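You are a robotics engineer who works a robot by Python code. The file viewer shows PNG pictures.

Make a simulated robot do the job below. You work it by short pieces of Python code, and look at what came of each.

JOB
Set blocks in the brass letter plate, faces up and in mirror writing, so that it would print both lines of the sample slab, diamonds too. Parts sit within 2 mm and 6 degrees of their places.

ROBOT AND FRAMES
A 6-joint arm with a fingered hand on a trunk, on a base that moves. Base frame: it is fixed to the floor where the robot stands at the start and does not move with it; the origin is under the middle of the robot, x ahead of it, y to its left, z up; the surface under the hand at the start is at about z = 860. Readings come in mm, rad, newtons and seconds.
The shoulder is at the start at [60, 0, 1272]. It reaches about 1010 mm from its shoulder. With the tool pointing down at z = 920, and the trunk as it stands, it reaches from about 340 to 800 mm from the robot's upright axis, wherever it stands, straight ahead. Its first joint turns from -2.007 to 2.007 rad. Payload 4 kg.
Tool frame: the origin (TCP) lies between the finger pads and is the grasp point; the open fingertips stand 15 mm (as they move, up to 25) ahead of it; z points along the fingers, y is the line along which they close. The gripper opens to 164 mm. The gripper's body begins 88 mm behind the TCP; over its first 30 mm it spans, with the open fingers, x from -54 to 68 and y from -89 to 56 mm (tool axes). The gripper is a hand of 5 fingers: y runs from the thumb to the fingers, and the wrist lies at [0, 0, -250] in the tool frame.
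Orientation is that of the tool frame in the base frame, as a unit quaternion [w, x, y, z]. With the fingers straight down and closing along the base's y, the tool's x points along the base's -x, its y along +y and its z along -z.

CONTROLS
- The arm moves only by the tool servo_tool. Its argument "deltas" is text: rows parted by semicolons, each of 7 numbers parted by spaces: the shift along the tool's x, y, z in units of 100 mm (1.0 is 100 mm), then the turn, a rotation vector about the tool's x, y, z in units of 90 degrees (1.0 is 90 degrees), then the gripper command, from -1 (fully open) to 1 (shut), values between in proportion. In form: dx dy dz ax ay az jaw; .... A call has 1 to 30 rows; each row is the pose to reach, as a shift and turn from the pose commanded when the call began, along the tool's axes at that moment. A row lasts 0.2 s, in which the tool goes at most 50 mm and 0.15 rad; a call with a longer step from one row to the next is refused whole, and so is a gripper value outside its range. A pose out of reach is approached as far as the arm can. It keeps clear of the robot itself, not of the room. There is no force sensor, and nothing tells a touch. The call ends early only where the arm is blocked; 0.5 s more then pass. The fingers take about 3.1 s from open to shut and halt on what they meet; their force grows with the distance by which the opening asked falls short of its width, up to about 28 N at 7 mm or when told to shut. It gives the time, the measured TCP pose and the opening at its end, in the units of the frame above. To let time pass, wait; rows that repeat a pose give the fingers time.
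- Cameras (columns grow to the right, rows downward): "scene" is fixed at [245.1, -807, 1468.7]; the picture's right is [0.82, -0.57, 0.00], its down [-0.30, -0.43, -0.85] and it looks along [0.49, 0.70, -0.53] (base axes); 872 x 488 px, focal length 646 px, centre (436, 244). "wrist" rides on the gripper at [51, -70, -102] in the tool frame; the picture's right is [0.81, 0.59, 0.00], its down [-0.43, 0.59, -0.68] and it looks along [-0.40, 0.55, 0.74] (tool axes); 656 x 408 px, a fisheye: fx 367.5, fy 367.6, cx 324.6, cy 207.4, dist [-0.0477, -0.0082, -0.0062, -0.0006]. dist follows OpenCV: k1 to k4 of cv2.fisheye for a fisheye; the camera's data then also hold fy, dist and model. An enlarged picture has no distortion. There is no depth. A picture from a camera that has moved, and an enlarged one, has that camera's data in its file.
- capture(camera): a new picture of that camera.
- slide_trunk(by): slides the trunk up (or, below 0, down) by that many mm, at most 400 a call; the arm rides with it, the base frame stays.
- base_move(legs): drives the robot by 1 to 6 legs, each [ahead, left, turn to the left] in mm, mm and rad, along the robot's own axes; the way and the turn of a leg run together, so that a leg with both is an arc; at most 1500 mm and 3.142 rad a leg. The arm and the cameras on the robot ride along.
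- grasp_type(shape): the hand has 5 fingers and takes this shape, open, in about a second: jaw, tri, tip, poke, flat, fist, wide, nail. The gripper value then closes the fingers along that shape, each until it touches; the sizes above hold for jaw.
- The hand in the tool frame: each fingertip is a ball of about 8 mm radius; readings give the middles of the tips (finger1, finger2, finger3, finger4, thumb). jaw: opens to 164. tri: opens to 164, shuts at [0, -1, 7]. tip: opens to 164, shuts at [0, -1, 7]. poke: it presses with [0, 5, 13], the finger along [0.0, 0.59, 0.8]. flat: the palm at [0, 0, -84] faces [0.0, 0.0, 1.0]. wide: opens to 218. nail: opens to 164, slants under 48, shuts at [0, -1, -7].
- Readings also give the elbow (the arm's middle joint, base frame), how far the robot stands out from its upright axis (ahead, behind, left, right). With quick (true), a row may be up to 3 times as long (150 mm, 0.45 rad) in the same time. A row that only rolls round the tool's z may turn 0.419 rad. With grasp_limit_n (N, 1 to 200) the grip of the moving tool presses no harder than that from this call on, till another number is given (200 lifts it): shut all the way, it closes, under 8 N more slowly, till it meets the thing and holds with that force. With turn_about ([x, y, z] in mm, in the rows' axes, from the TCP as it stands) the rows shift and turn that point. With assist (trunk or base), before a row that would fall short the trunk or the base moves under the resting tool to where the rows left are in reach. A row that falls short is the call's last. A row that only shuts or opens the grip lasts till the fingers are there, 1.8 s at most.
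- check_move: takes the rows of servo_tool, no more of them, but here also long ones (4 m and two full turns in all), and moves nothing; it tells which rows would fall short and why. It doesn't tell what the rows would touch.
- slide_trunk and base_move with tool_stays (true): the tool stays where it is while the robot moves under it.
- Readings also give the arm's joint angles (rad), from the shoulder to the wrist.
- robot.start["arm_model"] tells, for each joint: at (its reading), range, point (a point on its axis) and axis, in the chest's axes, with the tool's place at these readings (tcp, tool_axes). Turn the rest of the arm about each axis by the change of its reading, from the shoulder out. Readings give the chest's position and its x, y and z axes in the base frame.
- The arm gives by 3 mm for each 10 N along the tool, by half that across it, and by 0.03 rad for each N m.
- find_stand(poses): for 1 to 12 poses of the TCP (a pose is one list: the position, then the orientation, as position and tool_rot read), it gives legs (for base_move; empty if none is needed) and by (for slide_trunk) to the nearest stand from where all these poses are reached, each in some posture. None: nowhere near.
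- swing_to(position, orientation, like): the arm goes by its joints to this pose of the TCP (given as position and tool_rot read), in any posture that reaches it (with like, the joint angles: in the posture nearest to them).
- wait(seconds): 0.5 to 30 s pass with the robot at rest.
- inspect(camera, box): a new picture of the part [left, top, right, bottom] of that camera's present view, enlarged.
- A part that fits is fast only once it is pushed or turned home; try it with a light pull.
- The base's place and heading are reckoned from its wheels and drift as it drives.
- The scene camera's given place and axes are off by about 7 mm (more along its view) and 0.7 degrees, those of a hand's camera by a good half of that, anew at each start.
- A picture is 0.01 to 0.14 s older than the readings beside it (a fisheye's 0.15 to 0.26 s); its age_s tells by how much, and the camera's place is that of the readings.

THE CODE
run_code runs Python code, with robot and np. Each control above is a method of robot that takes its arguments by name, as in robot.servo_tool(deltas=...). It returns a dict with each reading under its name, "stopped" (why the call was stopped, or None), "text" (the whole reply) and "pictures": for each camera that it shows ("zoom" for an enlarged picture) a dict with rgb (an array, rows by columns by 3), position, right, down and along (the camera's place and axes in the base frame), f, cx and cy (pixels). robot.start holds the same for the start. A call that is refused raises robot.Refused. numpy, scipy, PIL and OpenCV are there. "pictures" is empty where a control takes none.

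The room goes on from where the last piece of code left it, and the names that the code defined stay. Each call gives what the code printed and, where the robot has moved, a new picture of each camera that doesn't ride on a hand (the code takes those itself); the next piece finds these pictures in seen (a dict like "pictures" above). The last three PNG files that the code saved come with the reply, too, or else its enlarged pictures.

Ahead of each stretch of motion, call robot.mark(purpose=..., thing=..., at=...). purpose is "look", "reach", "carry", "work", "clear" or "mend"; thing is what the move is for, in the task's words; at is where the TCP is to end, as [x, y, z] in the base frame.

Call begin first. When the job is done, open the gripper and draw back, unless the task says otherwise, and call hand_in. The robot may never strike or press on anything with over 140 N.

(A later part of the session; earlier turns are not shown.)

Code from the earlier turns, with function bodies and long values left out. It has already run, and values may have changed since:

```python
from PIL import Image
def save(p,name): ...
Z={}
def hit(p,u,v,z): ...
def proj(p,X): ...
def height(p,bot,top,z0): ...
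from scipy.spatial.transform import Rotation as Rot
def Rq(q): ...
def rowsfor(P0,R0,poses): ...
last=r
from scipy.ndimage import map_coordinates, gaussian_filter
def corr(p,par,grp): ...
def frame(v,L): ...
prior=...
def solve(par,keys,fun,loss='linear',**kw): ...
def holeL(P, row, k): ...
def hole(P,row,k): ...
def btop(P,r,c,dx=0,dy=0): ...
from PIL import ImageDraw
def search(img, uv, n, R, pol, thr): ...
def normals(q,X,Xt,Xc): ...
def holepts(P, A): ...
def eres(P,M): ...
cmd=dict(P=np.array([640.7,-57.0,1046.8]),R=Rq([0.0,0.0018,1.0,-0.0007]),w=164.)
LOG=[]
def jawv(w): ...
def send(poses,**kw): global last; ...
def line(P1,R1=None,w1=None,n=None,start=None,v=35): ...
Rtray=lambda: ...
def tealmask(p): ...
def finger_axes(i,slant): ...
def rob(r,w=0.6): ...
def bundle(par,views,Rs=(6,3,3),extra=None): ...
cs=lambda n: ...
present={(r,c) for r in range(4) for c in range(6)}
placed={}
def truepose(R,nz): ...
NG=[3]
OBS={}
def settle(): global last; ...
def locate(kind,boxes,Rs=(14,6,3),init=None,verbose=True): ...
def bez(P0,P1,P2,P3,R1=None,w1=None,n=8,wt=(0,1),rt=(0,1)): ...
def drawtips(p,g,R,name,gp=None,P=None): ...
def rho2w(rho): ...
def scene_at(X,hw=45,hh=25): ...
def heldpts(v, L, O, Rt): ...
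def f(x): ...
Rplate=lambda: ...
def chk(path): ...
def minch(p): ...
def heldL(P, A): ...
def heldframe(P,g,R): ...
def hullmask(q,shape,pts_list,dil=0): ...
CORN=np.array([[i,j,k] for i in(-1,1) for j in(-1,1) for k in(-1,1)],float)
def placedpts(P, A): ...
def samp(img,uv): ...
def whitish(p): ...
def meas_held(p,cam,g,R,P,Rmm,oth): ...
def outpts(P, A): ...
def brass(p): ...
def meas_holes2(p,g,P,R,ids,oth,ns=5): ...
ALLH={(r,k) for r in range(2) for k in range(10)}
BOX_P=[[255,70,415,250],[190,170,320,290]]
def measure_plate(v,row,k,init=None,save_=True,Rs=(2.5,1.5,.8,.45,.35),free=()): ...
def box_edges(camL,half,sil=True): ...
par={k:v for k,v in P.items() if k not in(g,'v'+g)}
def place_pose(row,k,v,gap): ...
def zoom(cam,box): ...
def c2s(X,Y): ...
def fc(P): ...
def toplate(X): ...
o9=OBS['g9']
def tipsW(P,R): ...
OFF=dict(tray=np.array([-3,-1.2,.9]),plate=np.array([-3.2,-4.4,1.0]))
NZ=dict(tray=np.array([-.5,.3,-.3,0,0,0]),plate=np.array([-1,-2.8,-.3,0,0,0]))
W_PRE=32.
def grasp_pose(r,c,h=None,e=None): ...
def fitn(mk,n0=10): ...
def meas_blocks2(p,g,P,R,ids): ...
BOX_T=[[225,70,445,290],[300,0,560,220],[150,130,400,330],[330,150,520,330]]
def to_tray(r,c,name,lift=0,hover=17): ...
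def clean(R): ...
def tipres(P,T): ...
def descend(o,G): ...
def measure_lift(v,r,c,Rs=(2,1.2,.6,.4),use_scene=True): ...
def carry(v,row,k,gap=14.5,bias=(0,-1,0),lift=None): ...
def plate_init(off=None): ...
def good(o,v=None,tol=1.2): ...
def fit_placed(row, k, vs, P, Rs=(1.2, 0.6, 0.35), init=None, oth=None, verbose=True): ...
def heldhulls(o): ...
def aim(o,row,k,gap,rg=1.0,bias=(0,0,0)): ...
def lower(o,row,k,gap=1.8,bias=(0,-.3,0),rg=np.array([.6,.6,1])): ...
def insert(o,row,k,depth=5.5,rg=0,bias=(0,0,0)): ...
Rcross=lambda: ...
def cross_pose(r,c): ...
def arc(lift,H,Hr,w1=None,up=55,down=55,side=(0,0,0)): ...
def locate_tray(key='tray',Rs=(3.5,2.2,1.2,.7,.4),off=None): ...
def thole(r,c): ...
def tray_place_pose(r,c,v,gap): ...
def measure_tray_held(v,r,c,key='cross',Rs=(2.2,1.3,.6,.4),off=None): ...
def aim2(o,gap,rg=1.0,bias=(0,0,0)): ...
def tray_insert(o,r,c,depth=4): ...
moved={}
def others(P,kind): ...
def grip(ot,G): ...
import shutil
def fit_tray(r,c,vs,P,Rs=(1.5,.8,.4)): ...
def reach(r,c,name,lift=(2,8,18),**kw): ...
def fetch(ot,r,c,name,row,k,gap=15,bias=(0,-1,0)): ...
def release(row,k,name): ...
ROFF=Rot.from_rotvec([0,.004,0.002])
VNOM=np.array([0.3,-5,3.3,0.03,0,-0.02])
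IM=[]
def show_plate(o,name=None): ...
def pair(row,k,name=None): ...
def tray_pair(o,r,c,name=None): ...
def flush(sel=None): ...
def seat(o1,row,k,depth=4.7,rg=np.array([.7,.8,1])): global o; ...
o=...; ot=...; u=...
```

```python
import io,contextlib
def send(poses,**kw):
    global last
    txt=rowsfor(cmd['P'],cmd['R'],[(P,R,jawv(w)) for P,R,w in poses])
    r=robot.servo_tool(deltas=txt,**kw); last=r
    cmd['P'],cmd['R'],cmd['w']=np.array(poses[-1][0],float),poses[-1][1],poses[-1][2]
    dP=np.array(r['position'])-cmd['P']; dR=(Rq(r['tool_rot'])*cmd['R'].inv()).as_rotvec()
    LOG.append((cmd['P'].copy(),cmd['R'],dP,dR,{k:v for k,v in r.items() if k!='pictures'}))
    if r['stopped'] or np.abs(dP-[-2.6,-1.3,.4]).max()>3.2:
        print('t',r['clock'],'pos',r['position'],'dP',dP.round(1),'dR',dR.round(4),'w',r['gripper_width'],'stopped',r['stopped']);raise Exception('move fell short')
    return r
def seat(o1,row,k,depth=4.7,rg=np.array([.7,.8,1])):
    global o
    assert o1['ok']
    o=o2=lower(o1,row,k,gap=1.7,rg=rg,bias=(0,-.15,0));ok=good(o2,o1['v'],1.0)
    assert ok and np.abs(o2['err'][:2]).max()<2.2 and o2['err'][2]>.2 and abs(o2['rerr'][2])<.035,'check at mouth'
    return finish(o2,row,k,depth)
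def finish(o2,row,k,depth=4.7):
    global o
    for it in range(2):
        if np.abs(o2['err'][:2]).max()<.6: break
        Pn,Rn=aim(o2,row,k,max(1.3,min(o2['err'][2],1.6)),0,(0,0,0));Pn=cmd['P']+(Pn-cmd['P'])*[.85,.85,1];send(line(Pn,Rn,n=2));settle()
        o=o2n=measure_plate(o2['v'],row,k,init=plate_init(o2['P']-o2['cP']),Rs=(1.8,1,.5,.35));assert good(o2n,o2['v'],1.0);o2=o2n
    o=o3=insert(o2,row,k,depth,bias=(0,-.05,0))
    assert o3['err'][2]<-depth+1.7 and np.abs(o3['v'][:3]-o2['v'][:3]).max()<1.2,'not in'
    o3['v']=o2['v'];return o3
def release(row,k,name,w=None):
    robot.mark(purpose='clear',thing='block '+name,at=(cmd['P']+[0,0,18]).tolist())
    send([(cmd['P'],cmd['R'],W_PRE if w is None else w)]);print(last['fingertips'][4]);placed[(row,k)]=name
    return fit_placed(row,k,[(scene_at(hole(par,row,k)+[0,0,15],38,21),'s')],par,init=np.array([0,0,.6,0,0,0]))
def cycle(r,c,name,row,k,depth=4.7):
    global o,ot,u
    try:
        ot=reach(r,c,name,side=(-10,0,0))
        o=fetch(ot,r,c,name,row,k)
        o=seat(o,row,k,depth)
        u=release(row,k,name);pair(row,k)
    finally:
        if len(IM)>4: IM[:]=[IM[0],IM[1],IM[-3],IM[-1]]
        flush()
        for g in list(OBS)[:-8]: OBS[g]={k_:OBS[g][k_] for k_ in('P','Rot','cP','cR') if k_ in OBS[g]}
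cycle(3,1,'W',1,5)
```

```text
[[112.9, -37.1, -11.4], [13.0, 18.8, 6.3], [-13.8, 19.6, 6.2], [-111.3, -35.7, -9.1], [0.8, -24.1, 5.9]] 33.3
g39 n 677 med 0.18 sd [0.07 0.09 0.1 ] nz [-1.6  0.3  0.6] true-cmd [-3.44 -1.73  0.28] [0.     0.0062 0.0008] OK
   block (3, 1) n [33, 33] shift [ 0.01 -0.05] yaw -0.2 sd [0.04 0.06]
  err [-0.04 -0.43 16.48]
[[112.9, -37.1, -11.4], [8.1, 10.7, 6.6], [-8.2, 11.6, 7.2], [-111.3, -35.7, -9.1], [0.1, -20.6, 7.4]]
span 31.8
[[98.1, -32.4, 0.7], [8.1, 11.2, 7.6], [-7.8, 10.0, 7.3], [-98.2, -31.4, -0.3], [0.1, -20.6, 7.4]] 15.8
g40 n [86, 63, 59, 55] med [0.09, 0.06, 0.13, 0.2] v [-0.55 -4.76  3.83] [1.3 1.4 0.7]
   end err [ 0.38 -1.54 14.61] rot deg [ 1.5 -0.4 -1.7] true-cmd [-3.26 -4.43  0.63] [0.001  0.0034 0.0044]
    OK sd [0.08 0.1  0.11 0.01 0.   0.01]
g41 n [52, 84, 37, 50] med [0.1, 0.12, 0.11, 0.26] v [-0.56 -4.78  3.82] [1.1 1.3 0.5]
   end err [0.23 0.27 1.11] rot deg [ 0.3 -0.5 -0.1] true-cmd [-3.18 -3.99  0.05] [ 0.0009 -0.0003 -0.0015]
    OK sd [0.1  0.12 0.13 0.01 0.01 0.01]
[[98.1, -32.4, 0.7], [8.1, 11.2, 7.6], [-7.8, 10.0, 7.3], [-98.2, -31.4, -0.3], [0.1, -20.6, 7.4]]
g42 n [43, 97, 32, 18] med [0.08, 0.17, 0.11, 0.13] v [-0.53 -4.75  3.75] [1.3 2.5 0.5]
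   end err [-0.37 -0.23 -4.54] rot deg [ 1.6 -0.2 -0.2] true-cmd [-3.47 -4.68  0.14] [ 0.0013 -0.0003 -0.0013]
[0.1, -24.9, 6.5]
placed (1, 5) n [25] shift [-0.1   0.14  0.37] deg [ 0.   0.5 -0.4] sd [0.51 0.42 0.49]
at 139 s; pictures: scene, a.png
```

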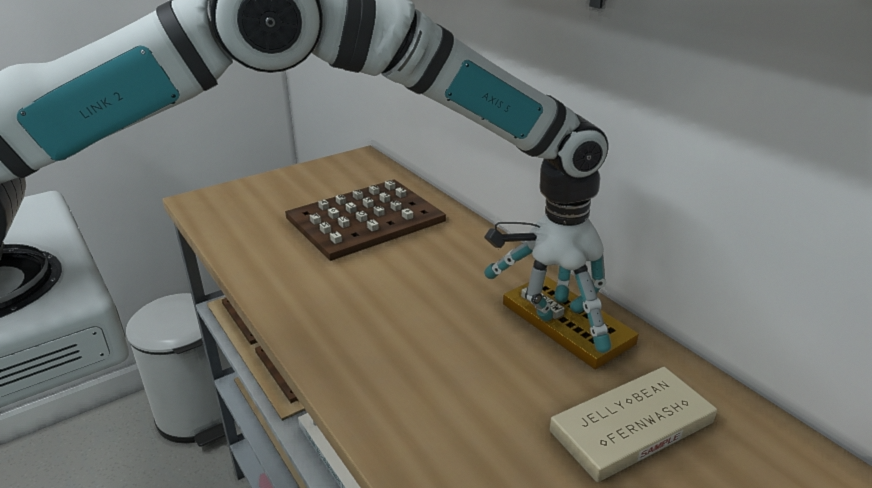

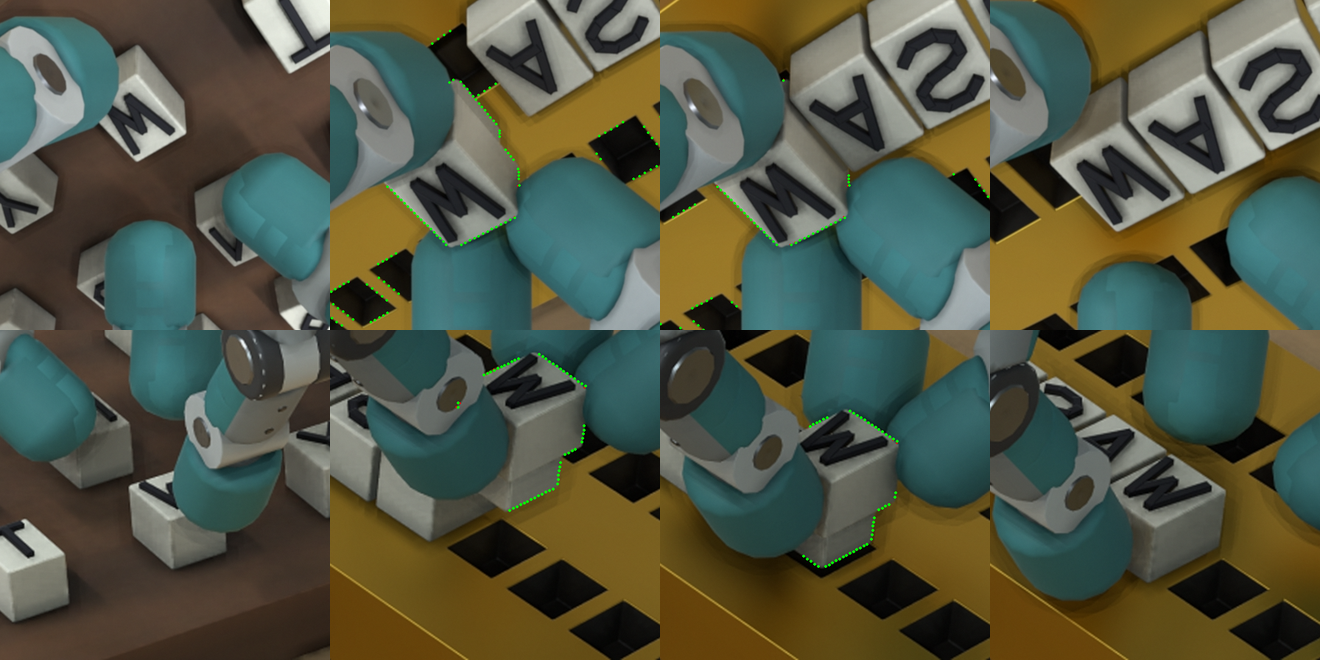

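```python
print('slab',height(corr(Z['slab'],par,'s'),(303,465),(313,418),861.5))
cycle(2,1,'N',1,4)
```

```text
slab (array([ 674.9933, -520.3282,  861.5   ]), array([ 675.1372, -520.542 ,  882.519 ]))
[[112.2, -36.5, -11.5], [15.3, 20.2, 7.6], [-14.5, 18.9, 7.8], [-112.4, -36.0, -9.6], [0.1, -24.9, 6.5]] 31.3
g43 n 529 med 0.2 sd [0.08 0.11 0.11] nz [-0.4 -0.1 -0.3] true-cmd [-2.78 -1.17  0.68] [ 0.0012  0.0032 -0.0007] OK
   block (2, 1) n [34, 33] shift [ 0.01 -0.03] yaw -0.2 sd [0.04 0.06]
  err [ 0.62  0.13 16.88]
[[112.2, -36.5, -11.5], [9.1, 11.3, 6.7], [-8.7, 12.4, 7.3], [-112.4, -36.0, -9.6], [0.2, -19.6, 7.0]]
span 31.4
[[102.5, -33.0, -2.0], [7.1, 9.2, 6.0], [-7.6, 10.6, 7.1], [-102.3, -33.7, -2.1], [0.3, -18.5, 6.4]] 15.4
g44 n [77, 32, 54, 56] med [0.09, 0.07, 0.13, 0.28] v [-2.7  -3.53  2.7 ] [ 1.8 -0.1 11.2]
   end err [ 1.43 -4.55 15.49] rot deg [  0.   -0.2 -12.5] true-cmd [-3.31 -4.75  0.35] [-0.0023 -0.0002 -0.    ]
    BAD sd [0.08 0.1  0.11 0.01 0.   0.01]
Traceback (most recent call last):
  File "code63", line 3, in <module>
    cycle(2,1,'N',1,4)
    ~~~~~^^^^^^^^^^^^^
  File "code62", line 37, in cycle
    o=seat(o,row,k,depth)
  File "code62", line 15, in seat
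    assert o1['ok']
           ~~^^^^^^
AssertionError
at 153 s; pictures: scene, a.png
```

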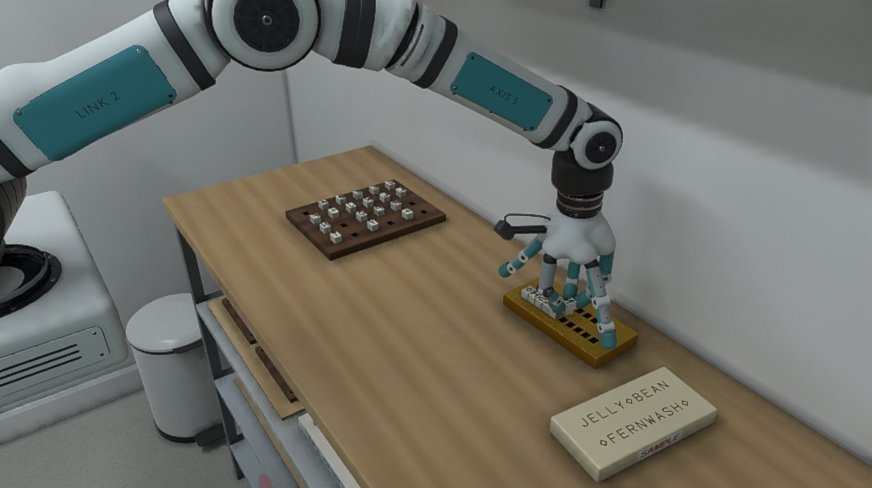

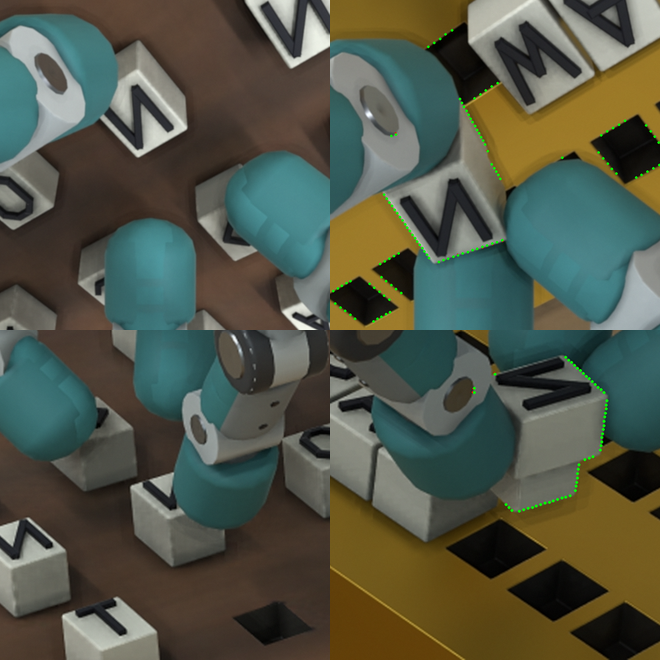

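```python
v=o['v'].copy()
Hp,Hr=place_pose(0,9,v,14);Hr=ROFF.inv()*Hr;H=Hp+[0,0,0]-OFF['plate'];P0=cmd['P'].copy()
robot.mark(purpose='carry',thing='block N',at=(Hp-[0,0,18]).tolist())
path=fitn(lambda n:bez(P0,P0+[14,5,12],H+[0,-18,12],H,Hr,0,n=n,rt=(.1,.9)),6)
send(path);settle();print(last['fingertips'],last['gripper_width'])
o=measure_plate(v,0,9,init=plate_init(),Rs=(2.8,2,1.4,.8,.45,.35));o['ok']=good(o,v,1.5);flush()
```

```text
[[102.5, -33.0, -2.0], [8.2, 8.7, 5.9], [-7.6, 10.6, 7.1], [-102.3, -33.7, -2.1], [0.3, -18.5, 6.4]] 15.2
g45 n [7, 55, 51] med [0.01, 0.09, 0.25] v [-3.06 -3.69  3.  ] [ 1.4  1.5 13.1]
   end err [ 0.21  1.01 13.53] rot deg [ 1.5 -0.5 -2.2] true-cmd [-3.1  -3.4   0.33] [-0.0013 -0.0015 -0.0042]
    BAD sd [0.22 0.25 0.36 0.01 0.   0.01]
at 155 s; pictures: scene, a.png
```

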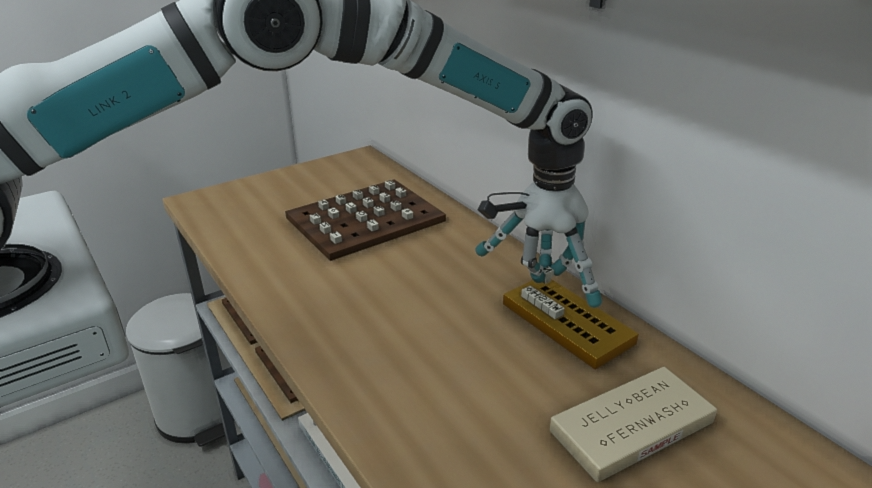

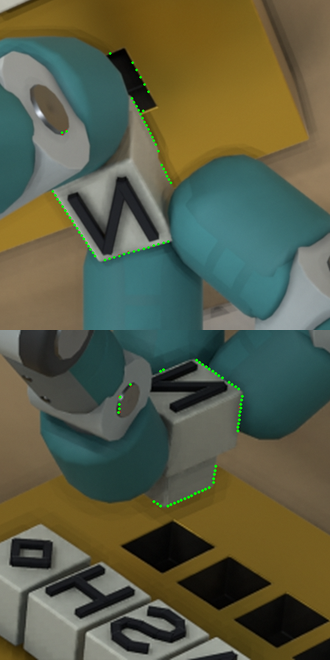

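```python
def brs(p):
    if '_bs' not in p:
        a=gaussian_filter(p['rgb'].astype(float),(0.7,0.7,0));p['_bs']=-a[...,2]
    return p['_bs']
def wood(p):
    if '_wd' not in p:
        a=gaussian_filter(p['rgb'].astype(float),(0.7,0.7,0));r=a[...,2]/(a[...,0]+1);p['_wd']=((r>.43)&(r<.85)&(a[...,0]>a[...,1]*1.08)).astype(float)
    return p['_wd']
def outpts(P,A):
    a=P['pout'];s=A[:,0].astype(int);t=A[:,1]
    x=np.choose(s,[-a[0]+0*t,a[1]+0*t,t*43,t*43]);y=np.choose(s,[t*93,t*93,-a[2]+0*t,a[3]+0*t])
    return frame(P['plate'],np.stack([x,y,0*x],1))
def meas_out(p,g,P,R,oth):
    q=corr(p,P,g);c=toplate(q['position']);A=[]
    for s,n,vis in[(1,60,c[0]<43),(2,26,c[1]>-93),(3,26,c[1]<93)]:
        if vis: A+=[[s,t] for t in np.linspace(-1,1,n)]
    A=np.array(A);X=outpts(P,A);k=((X-q['position'])@q['along'])>30;A=A[k];X=X[k]
    uv,n=normals(q,X,outpts(P,A+[0,.01]),X+(P['plate'][:3]-X)*.05)
    m,ok=search(brs(p),uv,n,R,1,4);mo=hullmask(q,p['rgb'].shape[:2],oth,8).astype(float)
    ok&=(samp(brass(p),m-4*n)>.5)&(samp(wood(p),m+4*n)>.5)&(samp(mo,m)<.5)
    return dict(p=p,g=g,f=outpts,A=A[ok],m=m[ok],n=n[ok])
par['pout']=np.array([45,45,95,95.]);prior['pout']=(par['pout'].copy(),np.ones(4))
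for nm,oo in [('g9',o9),('g41',OBS['g41']),('g40',OBS['g40']),('g44',OBS['g44'])]:
    P=dict(oo['par']);P['pout']=par['pout']
    for p in oo['pw']:
        M=meas_out(p,oo['g'],P,10,oo['oth']);q=corr(p,P,oo['g'])
        for s in(1,2,3):
            k=M['A'][:,0]==s
            if k.sum()>3: L=np.array([toplate(hit(q,*uv,par['plate'][2])) for uv in M['m'][k]])[:,0 if s==1 else 1];print(nm,s,k.sum(),np.median(L).round(2),L.std().round(2))
for n in ['p1','p2','plate']:
    M=meas_out(Z[n],'s',par,6,[]);q=corr(Z[n],par,'s')
    for s in(1,2,3):
        k=M['A'][:,0]==s
        if k.sum()>3: L=np.array([toplate(hit(q,*uv,par['plate'][2])) for uv in M['m'][k]])[:,0 if s==1 else 1];print(n,s,k.sum(),np.median(L).round(2),L.std().round(2))
save(robot.capture(camera='wrist')['pictures']['wrist'],'w.png')
```

```text
g9 1 29 44.89 0.07
g41 1 14 44.96 0.03
g41 2 10 -95.31 0.02
g40 1 5 44.83 0.06
g40 1 12 44.94 0.03
g40 2 12 -95.27 0.03
g44 1 5 44.81 0.02
g44 1 8 45.0 0.02
g44 2 14 -95.26 0.06
p1 1 36 45.09 0.02
p1 3 19 95.32 0.03
p2 1 26 45.03 0.02
plate 1 60 45.05 0.03
plate 3 26 95.43 0.04
at 155 s; pictures: w.png
```

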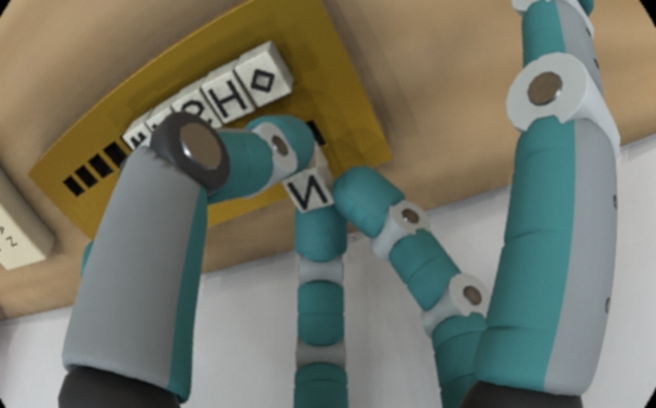

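```python
par['pout']=np.array([44.95,44.95,95.3,95.3])
PU={}
def refresh(rk,p=None,oth=None):
    row,k=rk;p=p or scene_at(hole(par,row,k)+[0,0,10],38,21)
    P=dict(par);u0=PU.get(rk,np.array([0,0,.5,0,0,0.]));half=np.array([P['blk'][1],P['blk'][0],P['blk'][2]])/2;C=holeL(P,row,k)+[0,0,half[2]+.5]
    P['u']=u0[[0,1,5]].copy();prior['u']=(P['u'].copy(),np.array([.4,.3,.03]))
    def f(P,A): return frame(P['plate'],C+[P['u'][0],P['u'][1],0]+Rot.from_rotvec([0,0,P['u'][2]]).apply(A*half))
    oth=[placedpts(P,np.c_[np.tile(x,(8,1)),CORN]) for x in placed if x!=rk]+(oth or [])
    q=corr(p,P,'s');mo=hullmask(q,p['rgb'].shape[:2],oth,5).astype(float)
    for Rp in(6,3):
        A=[];At=[]
        for a,b in box_edges(toplate(q['position'])-C,half):
            for t in np.linspace(.1,.9,9): A.append(a+(b-a)*t);At.append(a+(b-a)*(t+.01))
        A,At=np.array(A),np.array(At);uv,n=normals(q,f(P,A),f(P,At),f(P,0*A));m,ok=search(minch(p),uv,n,Rp,1,5)
        ok&=(samp(mo,m)<.5)&(samp(whitish(p),m-3.5*n)>.5)&(samp(tealmask(p),m+4*n)<.15)
        if ok.sum()<6: return
        M=dict(p=p,g='s',f=f,A=A[ok],m=m[ok],n=n[ok]);P,sd,s=solve(P,['u'],lambda P:rob(eres(P,M)/.8))
    PU[rk]=np.array([P['u'][0],P['u'][1],.5,0,0,P['u'][2]])
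for rk in placed: refresh(rk);print(rk,PU.get(rk))
def lmpts(P,A):
    U=np.array([PU.get((int(r),int(k)),np.array([0,0,.5,0,0,0])) for r,k in A[:,:2]]);x=A[:,2]*P['blk'][1]/2;y=A[:,3]*P['blk'][0]/2
    return frame(P['plate'],np.stack([(0.5-A[:,0])*P['pdim'][1]+U[:,0]+x-U[:,5]*y,(A[:,1]-4.5)*P['pdim'][0]+U[:,1]+y+U[:,5]*x,(A[:,4]+1)*P['blk'][2]/2+.5],1))
def meas_lm(p,g,P,R,extra):
    q=corr(p,P,g);half=np.array([P['blk'][1],P['blk'][0],P['blk'][2]])/2;out=[];sh=p['rgb'].shape[:2]
    masks={rk:hullmask(q,sh,[lmpts(P,np.c_[np.tile(rk,(8,1)),CORN])],5) for rk in placed};tot=sum(masks.values())+hullmask(q,sh,extra,8)
    for rk in placed:
        if not masks[rk].any(): continue
        A=[];At=[]
        for a,b in box_edges(toplate(q['position'])-holeL(P,*rk)-[0,0,half[2]],half):
            for t in np.linspace(.15,.85,5): A.append([*rk,*(a+(b-a)*t)]);At.append([*rk,*(a+(b-a)*(t+.01))])
        A,At=np.array(A),np.array(At);uv,n=normals(q,lmpts(P,A),lmpts(P,At),lmpts(P,A*[1,1,0,0,0]));m,ok=search(minch(p),uv,n,R,1,5)
        ok&=(samp((tot-masks[rk]).astype(float),uv)<.5)&(samp(whitish(p),m-3.5*n)>.5)&(samp(brass(p),m+5*n)>.5)
        out.append((A[ok],m[ok],n[ok]))
    if not out: return dict(p=p,g=g,f=lmpts,A=np.zeros((0,5)))
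    A,m,n=[np.concatenate(x) for x in zip(*out)];return dict(p=p,g=g,f=lmpts,A=A,m=m,n=n,w=.35)
BOX_P=[[255,70,415,250],[170,150,320,290],[20,70,200,260],[190,0,470,210]]
def measure_plate(v,row,k,init=None,save_=True,Rs=(2.5,1.5,.8,.45,.35),free=()):
    g='g%d'%NG[0];NG[0]+=1;R=last
    pw=[zoom('wrist',b) for b in BOX_P];ps=scene_at(hole(par,row,k)+[0,0,15],38,21)
    P=dict(par);P[g]=np.zeros(6) if init is None else init.copy();prior[g]=(P[g]*[1,1,1,0,0,0],np.array([2,2,2,.002,.002,.002]))
    P['v'+g]=v.copy();prior['v'+g]=(v.copy(),np.array([2,2,2,.08,.08,.08]))
    oth=others(P,'h');ids=ALLH-set(placed)
    for Rm in Rs:
        O,Rb=heldframe(P,g,R);hh=[O+Rb.apply(heldL(P,np.c_[np.full(8,i),CORN])) for i in(0,1)];Mh=[]
        for p in pw:
            Rp=max(3,int(min(Rm,2.2)*p['f']/160))
            if ids: Mh.append(meas_holes2(p,g,P,Rp,ids,oth))
            Mh+=[meas_out(p,g,P,Rp,oth),meas_lm(p,g,P,Rp,hh)]
        Mh=[M for M in Mh if len(M['A'])]
        Mb=[meas_held(pw[0],g,g,R,P,Rm,oth),meas_held(ps,'s',g,R,P,Rm,oth)];Mb=[M for M in Mb if len(M['A'])]
        P,sd,s=solve(P,[g,'v'+g,*free],lambda P:np.concatenate([rob(eres(P,M)/max(.8,.25*Rm*M['p']['f']/170),M.get('w',.6)) for M in Mh]+[rob(eres(P,M)/max(.8,.25*M['Rp'])) for M in Mb]))
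    O,Rb=heldframe(P,g,R);Pt,Rt=truepose(R,P[g])
    end=O+Rb.apply([0,0,P['blk'][2]+P['sh'][2]]);err=end-hole(P,row,k);rerr=(Rb*Rplate().inv()).as_rotvec()
    o=dict(g=g,R=R,par=P,Mh=Mh,Mb=Mb,v=P['v'+g],nz=P[g],P=Pt,Rot=Rt,end=end,err=err,rerr=rerr,Rb=Rb,cP=cmd['P'].copy(),cR=cmd['R'],pw=pw,ps=ps,sd=sd,ids=ids,oth=oth);OBS[g]=o
    o['medh']=float(np.median(np.abs(np.concatenate([eres(P,M) for M in Mh]))));o['medb']=[float(np.median(np.abs(eres(P,M))).round(2)) for M in Mb]
    print(g,'n',[sum(len(M['A']) for M in Mh if M['f'] is f) for f in(holepts,outpts,lmpts)],[len(M['A']) for M in Mb],'med %.2f'%o['medh'],o['medb'],'v',o['v'][:3].round(1),np.degrees(o['v'][3:]).round(1),'| err',err.round(2),'deg',np.degrees(rerr).round(1),'off',(Pt-cmd['P']).round(1))
    if save_: show_plate(o)
    return o
def good(o,v=None,tol=1.2):
    nb=[len(M['A']) for M in o['Mb']]
    ok=o['sd'][o['g']][:3].max()<.3 and len(nb)==2 and min(nb)>22 and o['medh']<.5 and max(o['medb'])<.5 and np.abs(o['P']-o['cP']-OFF['plate']).max()<3
    if v is not None: ok=ok and np.abs(o['v'][:3]-v[:3]).max()<tol
    if not ok: print('   BAD sd',o['sd'][o['g']].round(2),o['sd']['v'+o['g']].round(2))
    return ok
o=measure_plate(o['v'],0,9,init=o['nz'],Rs=(2,1.4,.8,.45,.35));o['ok']=good(o,v,1.5);print(o['ok'],o['sd'][o['g']]);flush()
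```

```text
(1, 9) [-0.2232  0.3127  0.5     0.      0.     -0.0064]
(1, 8) [-0.008   0.0001  0.5     0.      0.     -0.0242]
(1, 7) [-0.0092  0.0001  0.5     0.      0.     -0.0148]
(1, 6) [ 0.1631 -0.0006  0.5     0.      0.     -0.0059]
(1, 5) [-0.1639  0.049   0.5     0.      0.     -0.0065]
g46 n [93, 66, 69] [54, 52] med 0.27 [0.09, 0.21] v [-3.  -3.8  2.9] [ 1.6  1.5 13.1] | err [ 0.2   1.   13.53] deg [ 1.5 -0.4 -2.2] off [-3.  -3.4  0.3]
True [0.164  0.1358 0.1786 0.0008 0.0011 0.0007]
at 155 s; pictures: a.png
```

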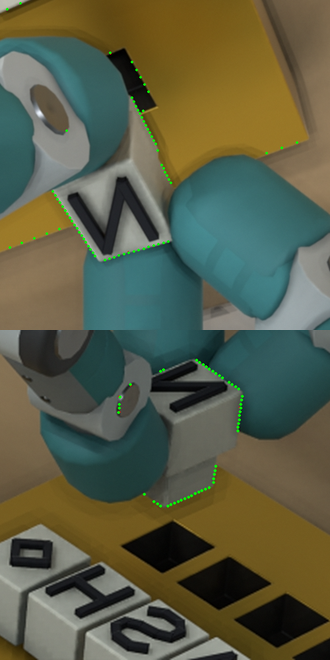

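```python
def wrel(v): return float(np.clip(2*(16.9-v[1]+1.3-8),28,38))
try:
    o=seat(o,0,9,depth=3.8)
    u=release(0,9,'N',wrel(o['v']));pair(0,9)
finally: flush()
```

```text
g47 n [96, 63, 60] [53, 48] med 0.31 [0.1, 0.2] v [-2.9 -3.8  2.8] [ 1.7  1.4 13.2] | err [-0.25 -0.74  1.12] deg [0.4 0.6 0. ] off [-2.9 -4.1 -0.5]
g48 n [97, 62, 60] [52, 49] med 0.29 [0.09, 0.22] v [-2.9 -3.9  2.7] [ 1.6  1.4 13.2] | err [0.03 0.05 1.05] deg [0.4 0.5 0.1] off [-2.8 -3.9 -0.8]
[[102.5, -33.0, -2.0], [8.9, 9.1, 5.1], [-7.6, 10.6, 7.1], [-102.3, -33.7, -2.1], [0.3, -18.5, 6.4]]
g49 n [103, 61, 55] [29, 32] med 0.33 [0.08, 0.17] v [-3.  -4.3  3.2] [ 1.3  0.8 13. ] | err [-0.54  0.3  -3.27] deg [-0.2  0.1  0.3] off [-3.2 -3.1  0.2]
[0.3, -22.6, 6.7]
placed (0, 9) n [26] shift [0.03 0.03 0.7 ] deg [-0.1  0.4  0.1] sd [0.51 0.44 0.46]
at 161 s; pictures: scene, a.png
```

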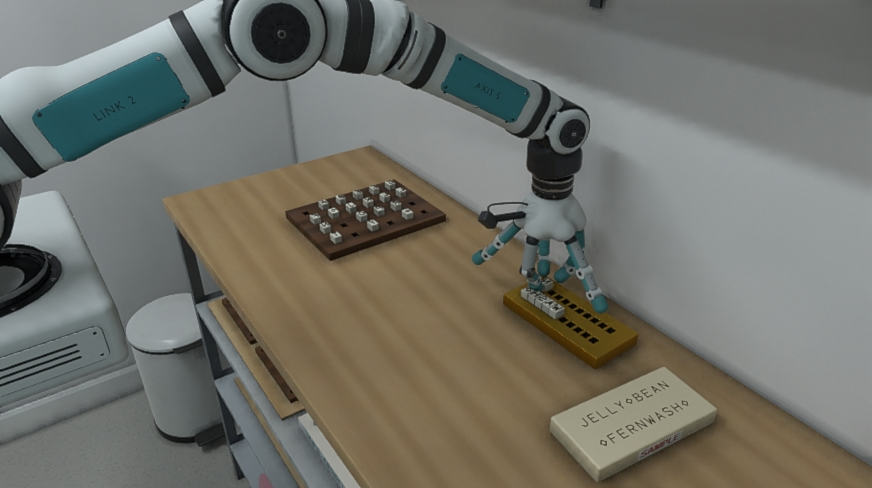

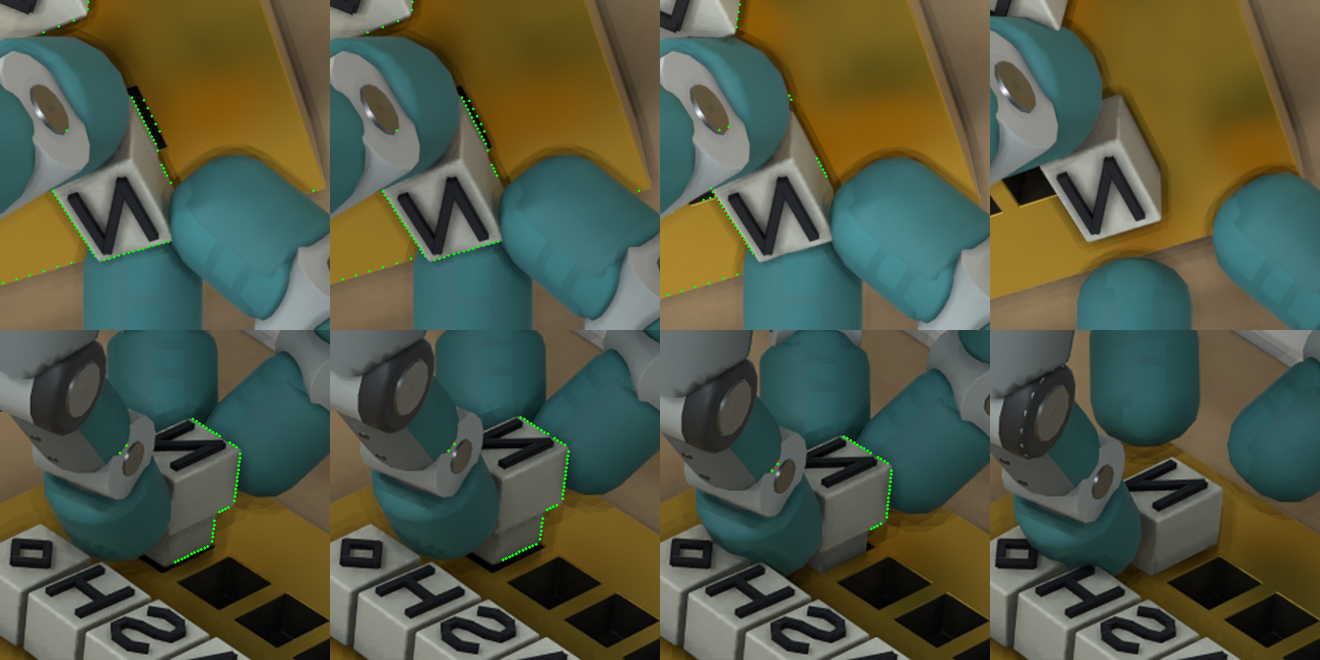

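```python
E_OFF=7.0;W_PRE=36.;VNOM=np.array([0.1,-6.7,3.4,0.02,0,-0.01]);OFF['tray']=np.array([-3.2,-1.4,.7]);OFF['plate']=np.array([-3.2,-4.1,.4])
def locate_tray(key='tray',Rs=(3.5,2.2,1.2,.7,.4),off=None):
    g='g%d'%NG[0];NG[0]+=1;ps=[zoom('wrist',b) for b in BOX_T];ids=set(present)
    Pg=cmd['P']+(OFF[key] if off is None else off)
    init=np.r_[0.6*(Pg-last['position'])+0.4*NZ[key][:3],0,0,0]
    P=dict(par);P[g]=init;prior[g]=(init.copy(),np.array([2,2,2,.002,.002,.002]))
    for Rm in Rs:
        Ms=[meas_blocks2(p,g,P,max(3,int(Rm*p['f']/165)),ids) for p in ps];Ms=[M for M in Ms if len(M['A'])]
        P,sd,s=solve(P,[g],lambda P:np.concatenate([rob(eres(P,M)/max(.8,.25*Rm*M['p']['f']/165)) for M in Ms]))
    e=np.concatenate([eres(P,M) for M in Ms]);Pt,Rt=truepose(last,P[g])
    o=dict(g=g,ps=ps,Ms=Ms,nz=P[g],R=last,P=Pt,Rot=Rt,cP=cmd['P'].copy(),cR=cmd['R'],par=P,sd=sd[g],n=len(e));OBS[g]=o
    o['ok']=len(e)>40 and np.median(np.abs(e))<.6 and np.abs(Pt-Pg).max()<3 and sd[g][:3].max()<.5
    print(g,'n',len(e),'med',np.median(np.abs(e)).round(2),'sd',sd[g][:3].max().round(2),'off',(Pt-cmd['P']).round(1),'OK' if o['ok'] else 'BAD')
    return o
def reach(r,c,name,lift=(2,8,18),**kw):
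    G=grasp_pose(r,c);H=G+[0,0,17]-OFF['tray']
    robot.mark(purpose='reach',thing='block '+name,at=G.tolist())
    send(arc(lift,H,Rtray(),W_PRE,**kw));settle()
    for rk in list(placed)[-2:]: refresh(rk)
    ot=locate_tray('tray')
    u=fit_tray(r,c,[(ot['ps'][0],ot['g']),(scene_at(btop(par,r,c),38,21),'s')],ot['par'])
    if (r,c) in moved or np.abs(u[:2]).max()>.45: G=G+np.r_[np.clip(u[:2],-1.3,1.3),0]
    ot['G']=G;ot['u']=u;print('  err',(ot['P']-G).round(2),'w',last['gripper_width']);tray_pair(ot,r,c);return ot
def grip(ot,G,key='tray',ax=0):
    assert ot['ok']
    send(descend(ot,G));settle();o2=locate_tray(key,Rs=(1.8,1,.5,.4),off=ot['P']-ot['cP']);e=o2['P']-G;print('  at grip err',e.round(2))
    if o2['ok'] and (abs(e[ax])>.65 or e[2]>1.0): send(line(cmd['P']-e*[.8,.8,.8],n=2))
    send([(cmd['P'],cmd['R'],0)])
    T=np.array(last['fingertips']);gap=(T[1,1]+T[2,1])/2-T[4,1];print('  tips',T[[1,2,4]].tolist(),'span',gap.round(1));return gap
def fetch(ot,r,c,name,row,k,gap=15,bias=(0,-.7,0)):
    sp=grip(ot,ot['G']);assert 27<sp<35
    Hp,Hr=place_pose(row,k,VNOM,gap);Hr=ROFF.inv()*Hr
    robot.mark(purpose='carry',thing='block '+name,at=(Hp-[0,0,gap+5]).tolist())
    path=arc((2,7,15,25),Hp+bias-OFF['plate'],Hr,up=45,down=50,side=(-15,0,0))
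    send(path);present.discard((r,c));moved.pop((r,c),None);settle();print('  tips',np.array(last['fingertips'])[[1,2,3,4]].tolist())
    o=measure_plate(VNOM,row,k,init=plate_init(),Rs=(2.8,2,1.4,.8,.45,.35));o['ok']=good(o,VNOM,2.6) and abs(o['v'][5])<.11
    return o
def cycle(r,c,name,row,k,depth=4.7,**kw):
    global o,ot,u
    try:
        ot=reach(r,c,name,**(kw or dict(side=(-10,0,0))))
        o=fetch(ot,r,c,name,row,k)
        o=seat(o,row,k,depth)
        u=release(row,k,name,W_PRE if row==1 else wrel(o['v']));pair(row,k)
    finally:
        if len(IM)>4: IM[:]=[IM[0],IM[1],IM[-3],IM[-1]]
        flush()
        for g in list(OBS)[:-8]: OBS[g]={k_:OBS[g][k_] for k_ in('P','Rot','cP','cR') if k_ in OBS[g]}
def insert(o,row,k,depth=5.5,rg=0,bias=(0,0,0)):
    Pn,Rn=aim(o,row,k,-depth,rg,bias);P0=cmd['P'].copy();d=Pn-P0
    fs=([1,1,.05],[1,1,.25],[1,1,.55],[1,1,.85],[1,1,1]) if np.abs(d[:2]).max()>.35 else ([1,1,.2],[1,1,.55],[1,1,.85],[1,1,1])
    send([(P0+d*f,Rn,cmd['w']) for f in fs]);settle()
    return measure_plate(o['v'],row,k,init=plate_init(o['P']-o['cP']),Rs=(1.8,1,.5,.35))
cycle(2,0,'N',1,4)
```

```text
g50 n 384 med 0.13 sd 0.17 off [-3.3 -1.7  0.9] OK
   block (2, 0) n [33, 33] shift [ 0.02 -0.03] yaw -0.1 sd [0.04 0.06]
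  err [-0.12 -0.28 17.2 ] w 36.7
g51 n 296 med 0.14 sd 0.15 off [-3.4 -1.6  1.2] OK
  at grip err [-0.11  0.07  0.29]
  tips [[6.9, 8.2, 7.0], [-5.8, 7.6, 6.5], [0.2, -21.8, 6.2]] span 29.7
  tips [[7.3, 8.8, 7.3], [-5.8, 7.6, 6.5], [-97.3, -30.7, 1.0], [0.2, -21.8, 7.1]]
g52 n [235, 49, 94] [56, 53] med 0.31 [0.12, 0.14] v [-0.3 -6.4  3.7] [ 1.1  0.8 -0.1] | err [ 0.47 -0.93 13.42] deg [ 0.6 -0.  -0.5] off [-3.1 -4.2 -0.9]
g53 n [250, 38, 88] [36, 55] med 0.30 [0.14, 0.27] v [-0.2 -6.5  3.6] [ 1.1  0.6 -0.2] | err [-0.96  0.7   3.19] deg [ 0.4 -0.  -0.3] off [-4.  -3.6  0.5]
g54 n [244, 38, 88] [37, 50] med 0.29 [0.12, 0.22] v [-0.4 -6.7  3.6] [0.9 0.8 0.3] | err [-0.37 -1.01  1.03] deg [ 0.6 -0.2 -0.9] off [-4.1 -4.6 -0. ]
g55 n [239, 40, 91] [33, 54] med 0.30 [0.12, 0.21] v [-0.6 -6.6  3.7] [1.1 0.8 1.3] | err [0.52 0.48 1.28] deg [ 0.6 -0.  -1.9] off [-3.5 -3.7  0. ]
g56 n [233, 33, 77] [32, 21] med 0.26 [0.13, 0.35] v [-0.7 -6.6  3.7] [0.8 1.6 1.2] | err [ 0.27  0.36 -4.13] deg [ 1.5 -0.3 -1.7] off [-3.4 -3.5  0.6]
[0.1, -27.3, 7.1]
placed (1, 4) n [27] shift [-0.06  0.19  0.6 ] deg [-0.1  0.8  0.4] sd [0.52 0.41 0.5 ]
at 184 s; pictures: scene, a.png
```

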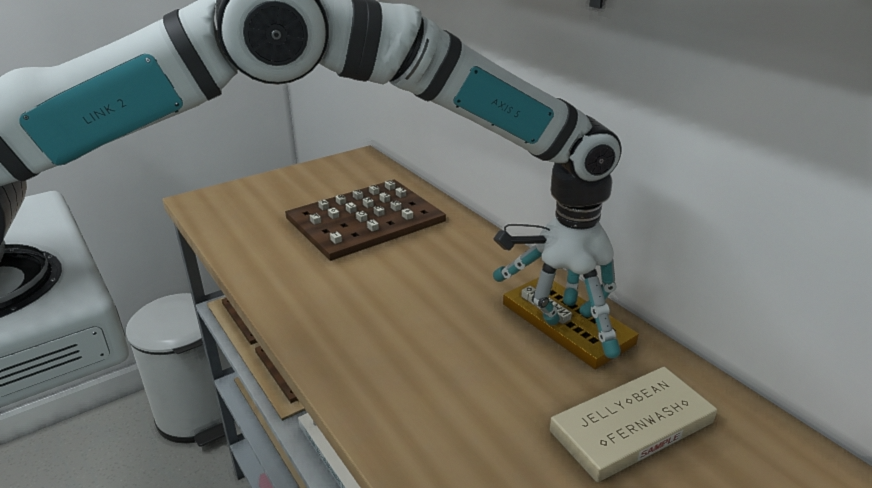

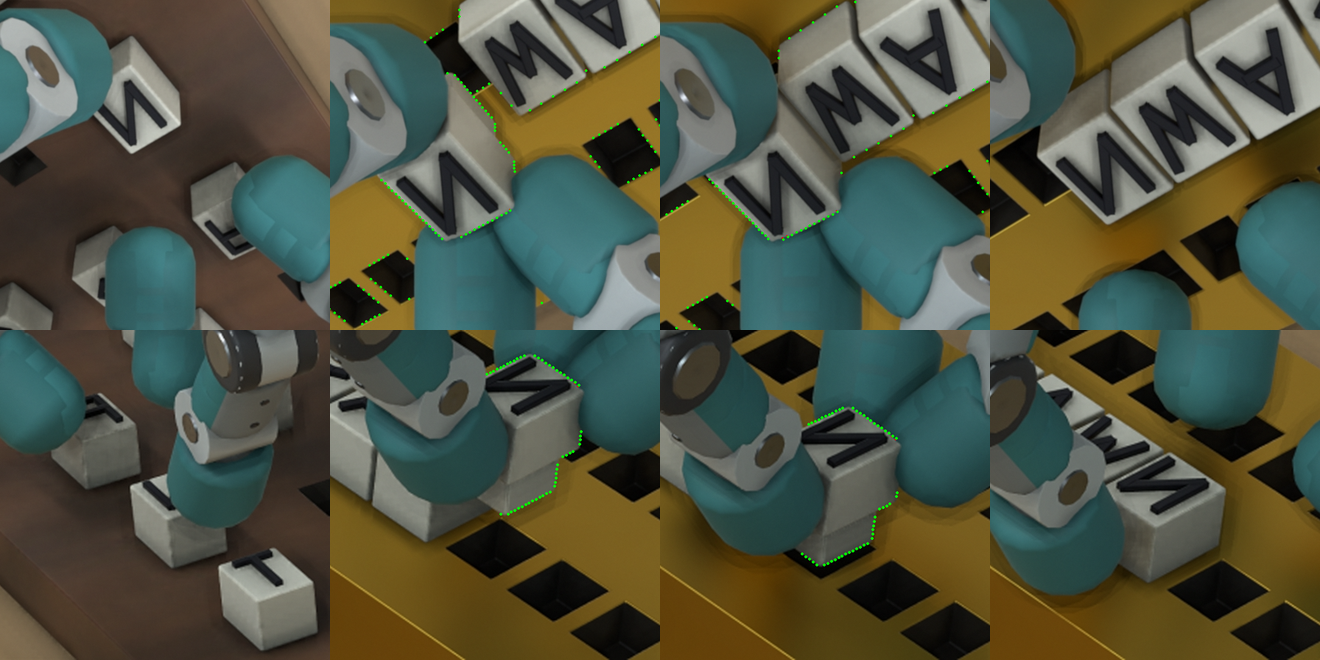

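```python
HIST={0:[np.array(x) for x in [(-3,-3.4,.3),(-2.9,-4.1,-.5),(-2.8,-3.9,-.8),(-3.2,-3.1,.2),(-3.35,-4.05,.2),(-3.35,-4.05,.2)]],1:[np.array([-3.35,-4.05,.2])]*10}
CYC=[]
def predoff(row):
    m=np.mean(HIST[row][-14:],0);p=m+.4*(CYC[-1]-m)
    if len(CYC)>1: p=p+.15*(CYC[-2]-m)
    return p
def note(o,row): off=o['P']-o['cP'];CYC.append(off);HIST[row].append(off)
def aim(o,row,k,gap,rg=1.0,bias=(0,0,0)):
    dR=Rot.from_rotvec(-o['rerr']*rg)
    Pd=hole(par,row,k)+[0,0,gap]+bias-dR.apply(o['end']-o['P'])
    return Pd-predoff(row),dR*cmd['R']
def seat(o1,row,k,depth=4.7,rg=np.array([.7,.8,1])):
    global o
    assert o1['ok'];CYC.clear();note(o1,row)
    o=o2=lower(o1,row,k,gap=1.9,rg=rg,bias=(0,-.15,0));ok=good(o2,o1['v'],1.0)
    assert ok and np.abs(o2['err'][:2]).max()<1.8 and o2['err'][2]>.1 and abs(o2['rerr'][2])<.035,'check at mouth'
    note(o2,row)
    o=o3=insert(o2,row,k,depth,bias=(0,0,0),rg=np.array([0,0,1.]) if abs(o2['rerr'][2])>.017 else 0)
    assert o3['err'][2]<-depth+1.8 and np.abs(o3['v'][:3]-o2['v'][:3]).max()<1.2,'not in'
    note(o3,row);o3['v']=o2['v'];return o3
cycle(2,4,'R',1,3)
```

```text
g57 n 532 med 0.21 sd 0.12 off [-3.9 -1.6  0.2] OK
   block (2, 4) n [33, 30] shift [ 0.01 -0.04] yaw -0.1 sd [0.04 0.06]
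  err [-0.66 -0.16 16.54] w 34.7
g58 n 435 med 0.23 sd 0.1 off [-2.6 -1.4  0.7] OK
  at grip err [1.27 0.11 0.45]
  tips [[7.9, 9.9, 6.8], [-6.9, 10.1, 6.8], [-0.9, -21.7, 7.3]] span 31.7
  tips [[7.8, 8.9, 6.8], [-6.8, 9.2, 7.3], [-101.4, -32.7, -1.1], [-0.2, -20.8, 7.7]]
g59 n [159, 57, 86] [63, 45] med 0.34 [0.38, 0.51] v [ 0.  -6.2  3.1] [ 2.1  0.5 -0.3] | err [-0.3   0.09 15.07] deg [ 0.4  0.9 -0.2] off [-3.6 -3.4  0.2]
   BAD sd [0.15 0.19 0.18 0.   0.   0.  ] [0.07 0.1  0.09 0.01 0.   0.01]
Traceback (most recent call last):
  File "code69", line 22, in <module>
    cycle(2,4,'R',1,3)
    ~~~~~^^^^^^^^^^^^^
  File "code68", line 44, in cycle
    o=seat(o,row,k,depth)
  File "code69", line 15, in seat
    assert o1['ok'];CYC.clear();note(o1,row)
           ~~^^^^^^
AssertionError
at 199 s; pictures: scene, a.png
```

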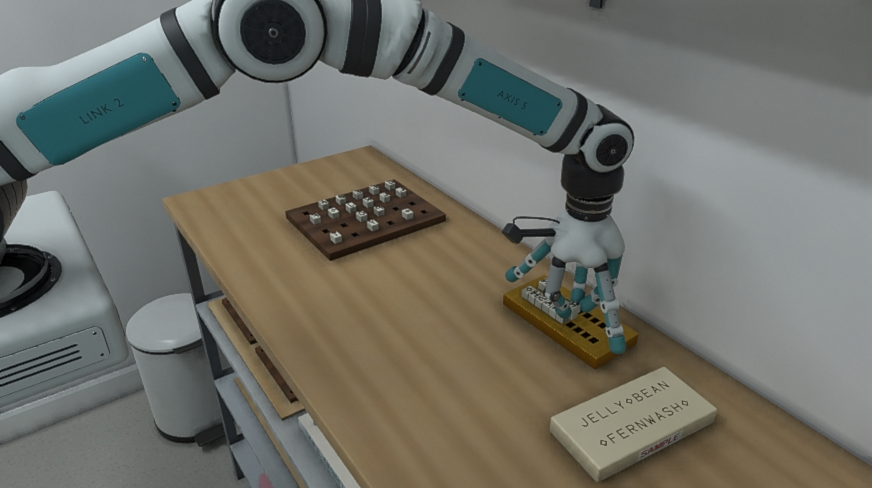

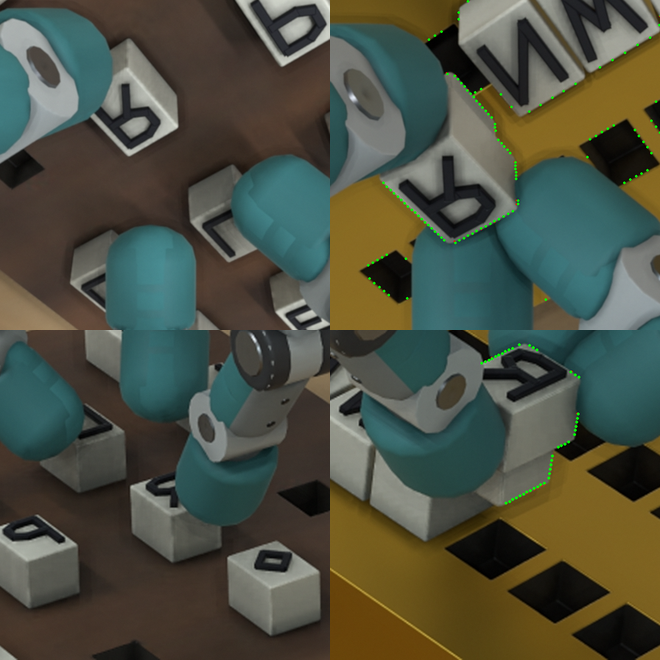

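```python
def good(o,v=None,tol=1.2):
    nb=[len(M['A']) for M in o['Mb']]
    ok=o['sd'][o['g']][:3].max()<.3 and len(nb)==2 and min(nb)>22 and o['medh']<.6 and max(o['medb'])<.8 and np.abs(o['P']-o['cP']-OFF['plate']).max()<3
    if v is not None: ok=ok and np.abs(o['v'][:3]-v[:3]).max()<tol
    if not ok: print('   BAD sd',o['sd'][o['g']].round(2),o['sd']['v'+o['g']].round(2))
    return ok
OFF['tray']=np.array([-3.3,-1.45,.75]);OFF['cross']=np.array([-3.4,-1.3,.55])
def descend(o,G,key='tray'):
    off=o['P']-o['cP'];tgt=G-(OFF[key]+.35*(off-OFF[key]));P0=cmd['P'].copy();d=tgt-P0
    return [(P0+d*f,cmd['R'],cmd['w']) for f in([.7,.7,.2],[1,1,.55],[1,1,.87],[1,1,1])]
def grip(ot,G,key='tray',ax=0):
    assert ot['ok']
    send(descend(ot,G,key));settle();o2=locate_tray(key,Rs=(1.8,1,.5,.4));e=o2['P']-G;print('  at grip err',e.round(2))
    if o2['ok'] and (abs(e[ax])>.85 or e[2]>1.2): send(line(cmd['P']-e*.5,n=2))
    send([(cmd['P'],cmd['R'],0)])
    T=np.array(last['fingertips']);gap=(T[1,1]+T[2,1])/2-T[4,1];print('  tips',T[[1,2,4]].tolist(),'span',gap.round(1));return gap
o['ok']=good(o,VNOM,2.6)
try:
    o=seat(o,1,3);u=release(1,3,'R');pair(1,3)
finally: flush()
```

```text
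g60 n [172, 43, 82] [42, 52] med 0.31 [0.14, 0.18] v [ 0.3 -6.1  3. ] [ 3.4 -1.4 -0.2] | err [-0.51 -0.59  2.44] deg [-1.7  1.3 -0.3] off [-3.7 -3.8  0.6]
g61 n [198, 36, 65] [34, 15] med 0.31 [0.12, 0.36] v [ 0.4 -6.1  2.9] [ 4.6 -2.3  0.2] | err [-0.22  0.1  -4.8 ] deg [-2.6  2.4 -0.7] off [-3.4 -3.5  0.1]
[0.2, -26.9, 5.9]
placed (1, 3) n [25] shift [ 0.11 -0.03  0.78] deg [-0.   0.4 -0.7] sd [0.52 0.4  0.5 ]
at 204 s; pictures: scene, a.png
```

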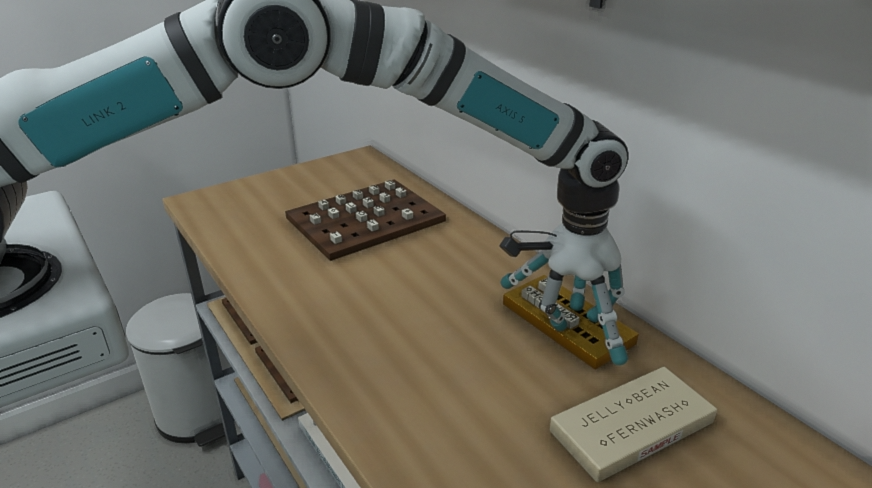

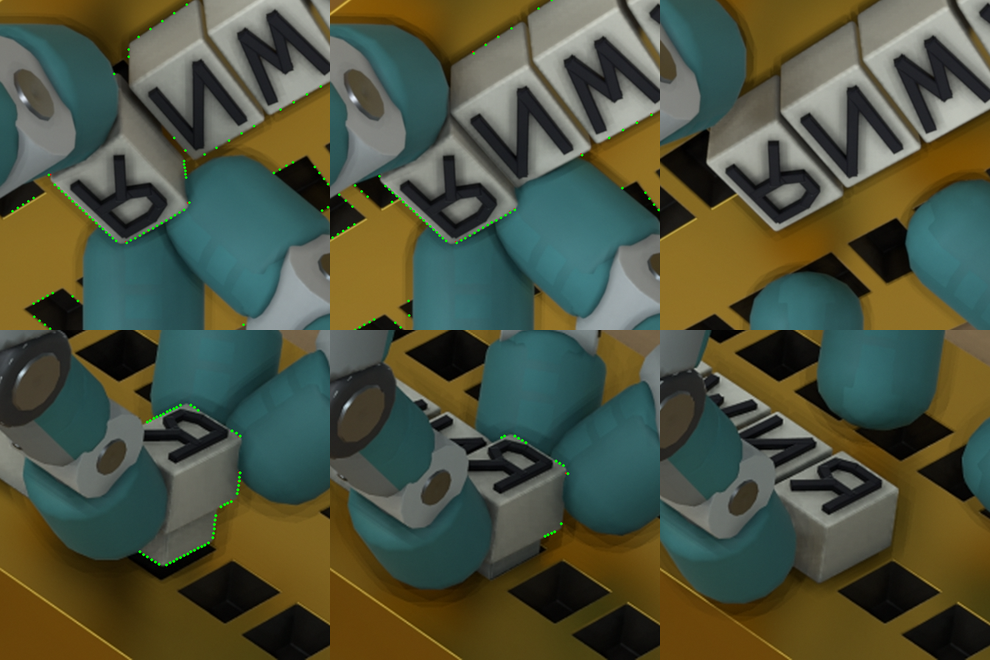

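```python
cycle(0,3,'E',1,2)
```

```text
g62 n 236 med 0.21 sd 0.23 off [-3.5 -0.5 -0.2] OK
   block (0, 3) n [32, 21] shift [ 0.01 -0.01] yaw -0.1 sd [0.04 0.06]
  err [-0.19  0.94 16.01] w 36.6
g63 n 258 med 0.2 sd 0.2 off [-2.8 -0.1  0.1] OK
  at grip err [ 0.58  1.01 -0.29]
  tips [[11.5, 16.6, 7.0], [-11.8, 15.7, 6.9], [0.4, -21.9, 7.0]] span 38.0
Traceback (most recent call last):
  File "code71", line 2, in <module>
    cycle(0,3,'E',1,2)
    ~~~~~^^^^^^^^^^^^^
  File "code68", line 43, in cycle
    o=fetch(ot,r,c,name,row,k)
  File "code68", line 32, in fetch
    sp=grip(ot,ot['G']);assert 27<sp<35
                               ^^^^^^^^
AssertionError
at 213 s; pictures: scene, a.png
```

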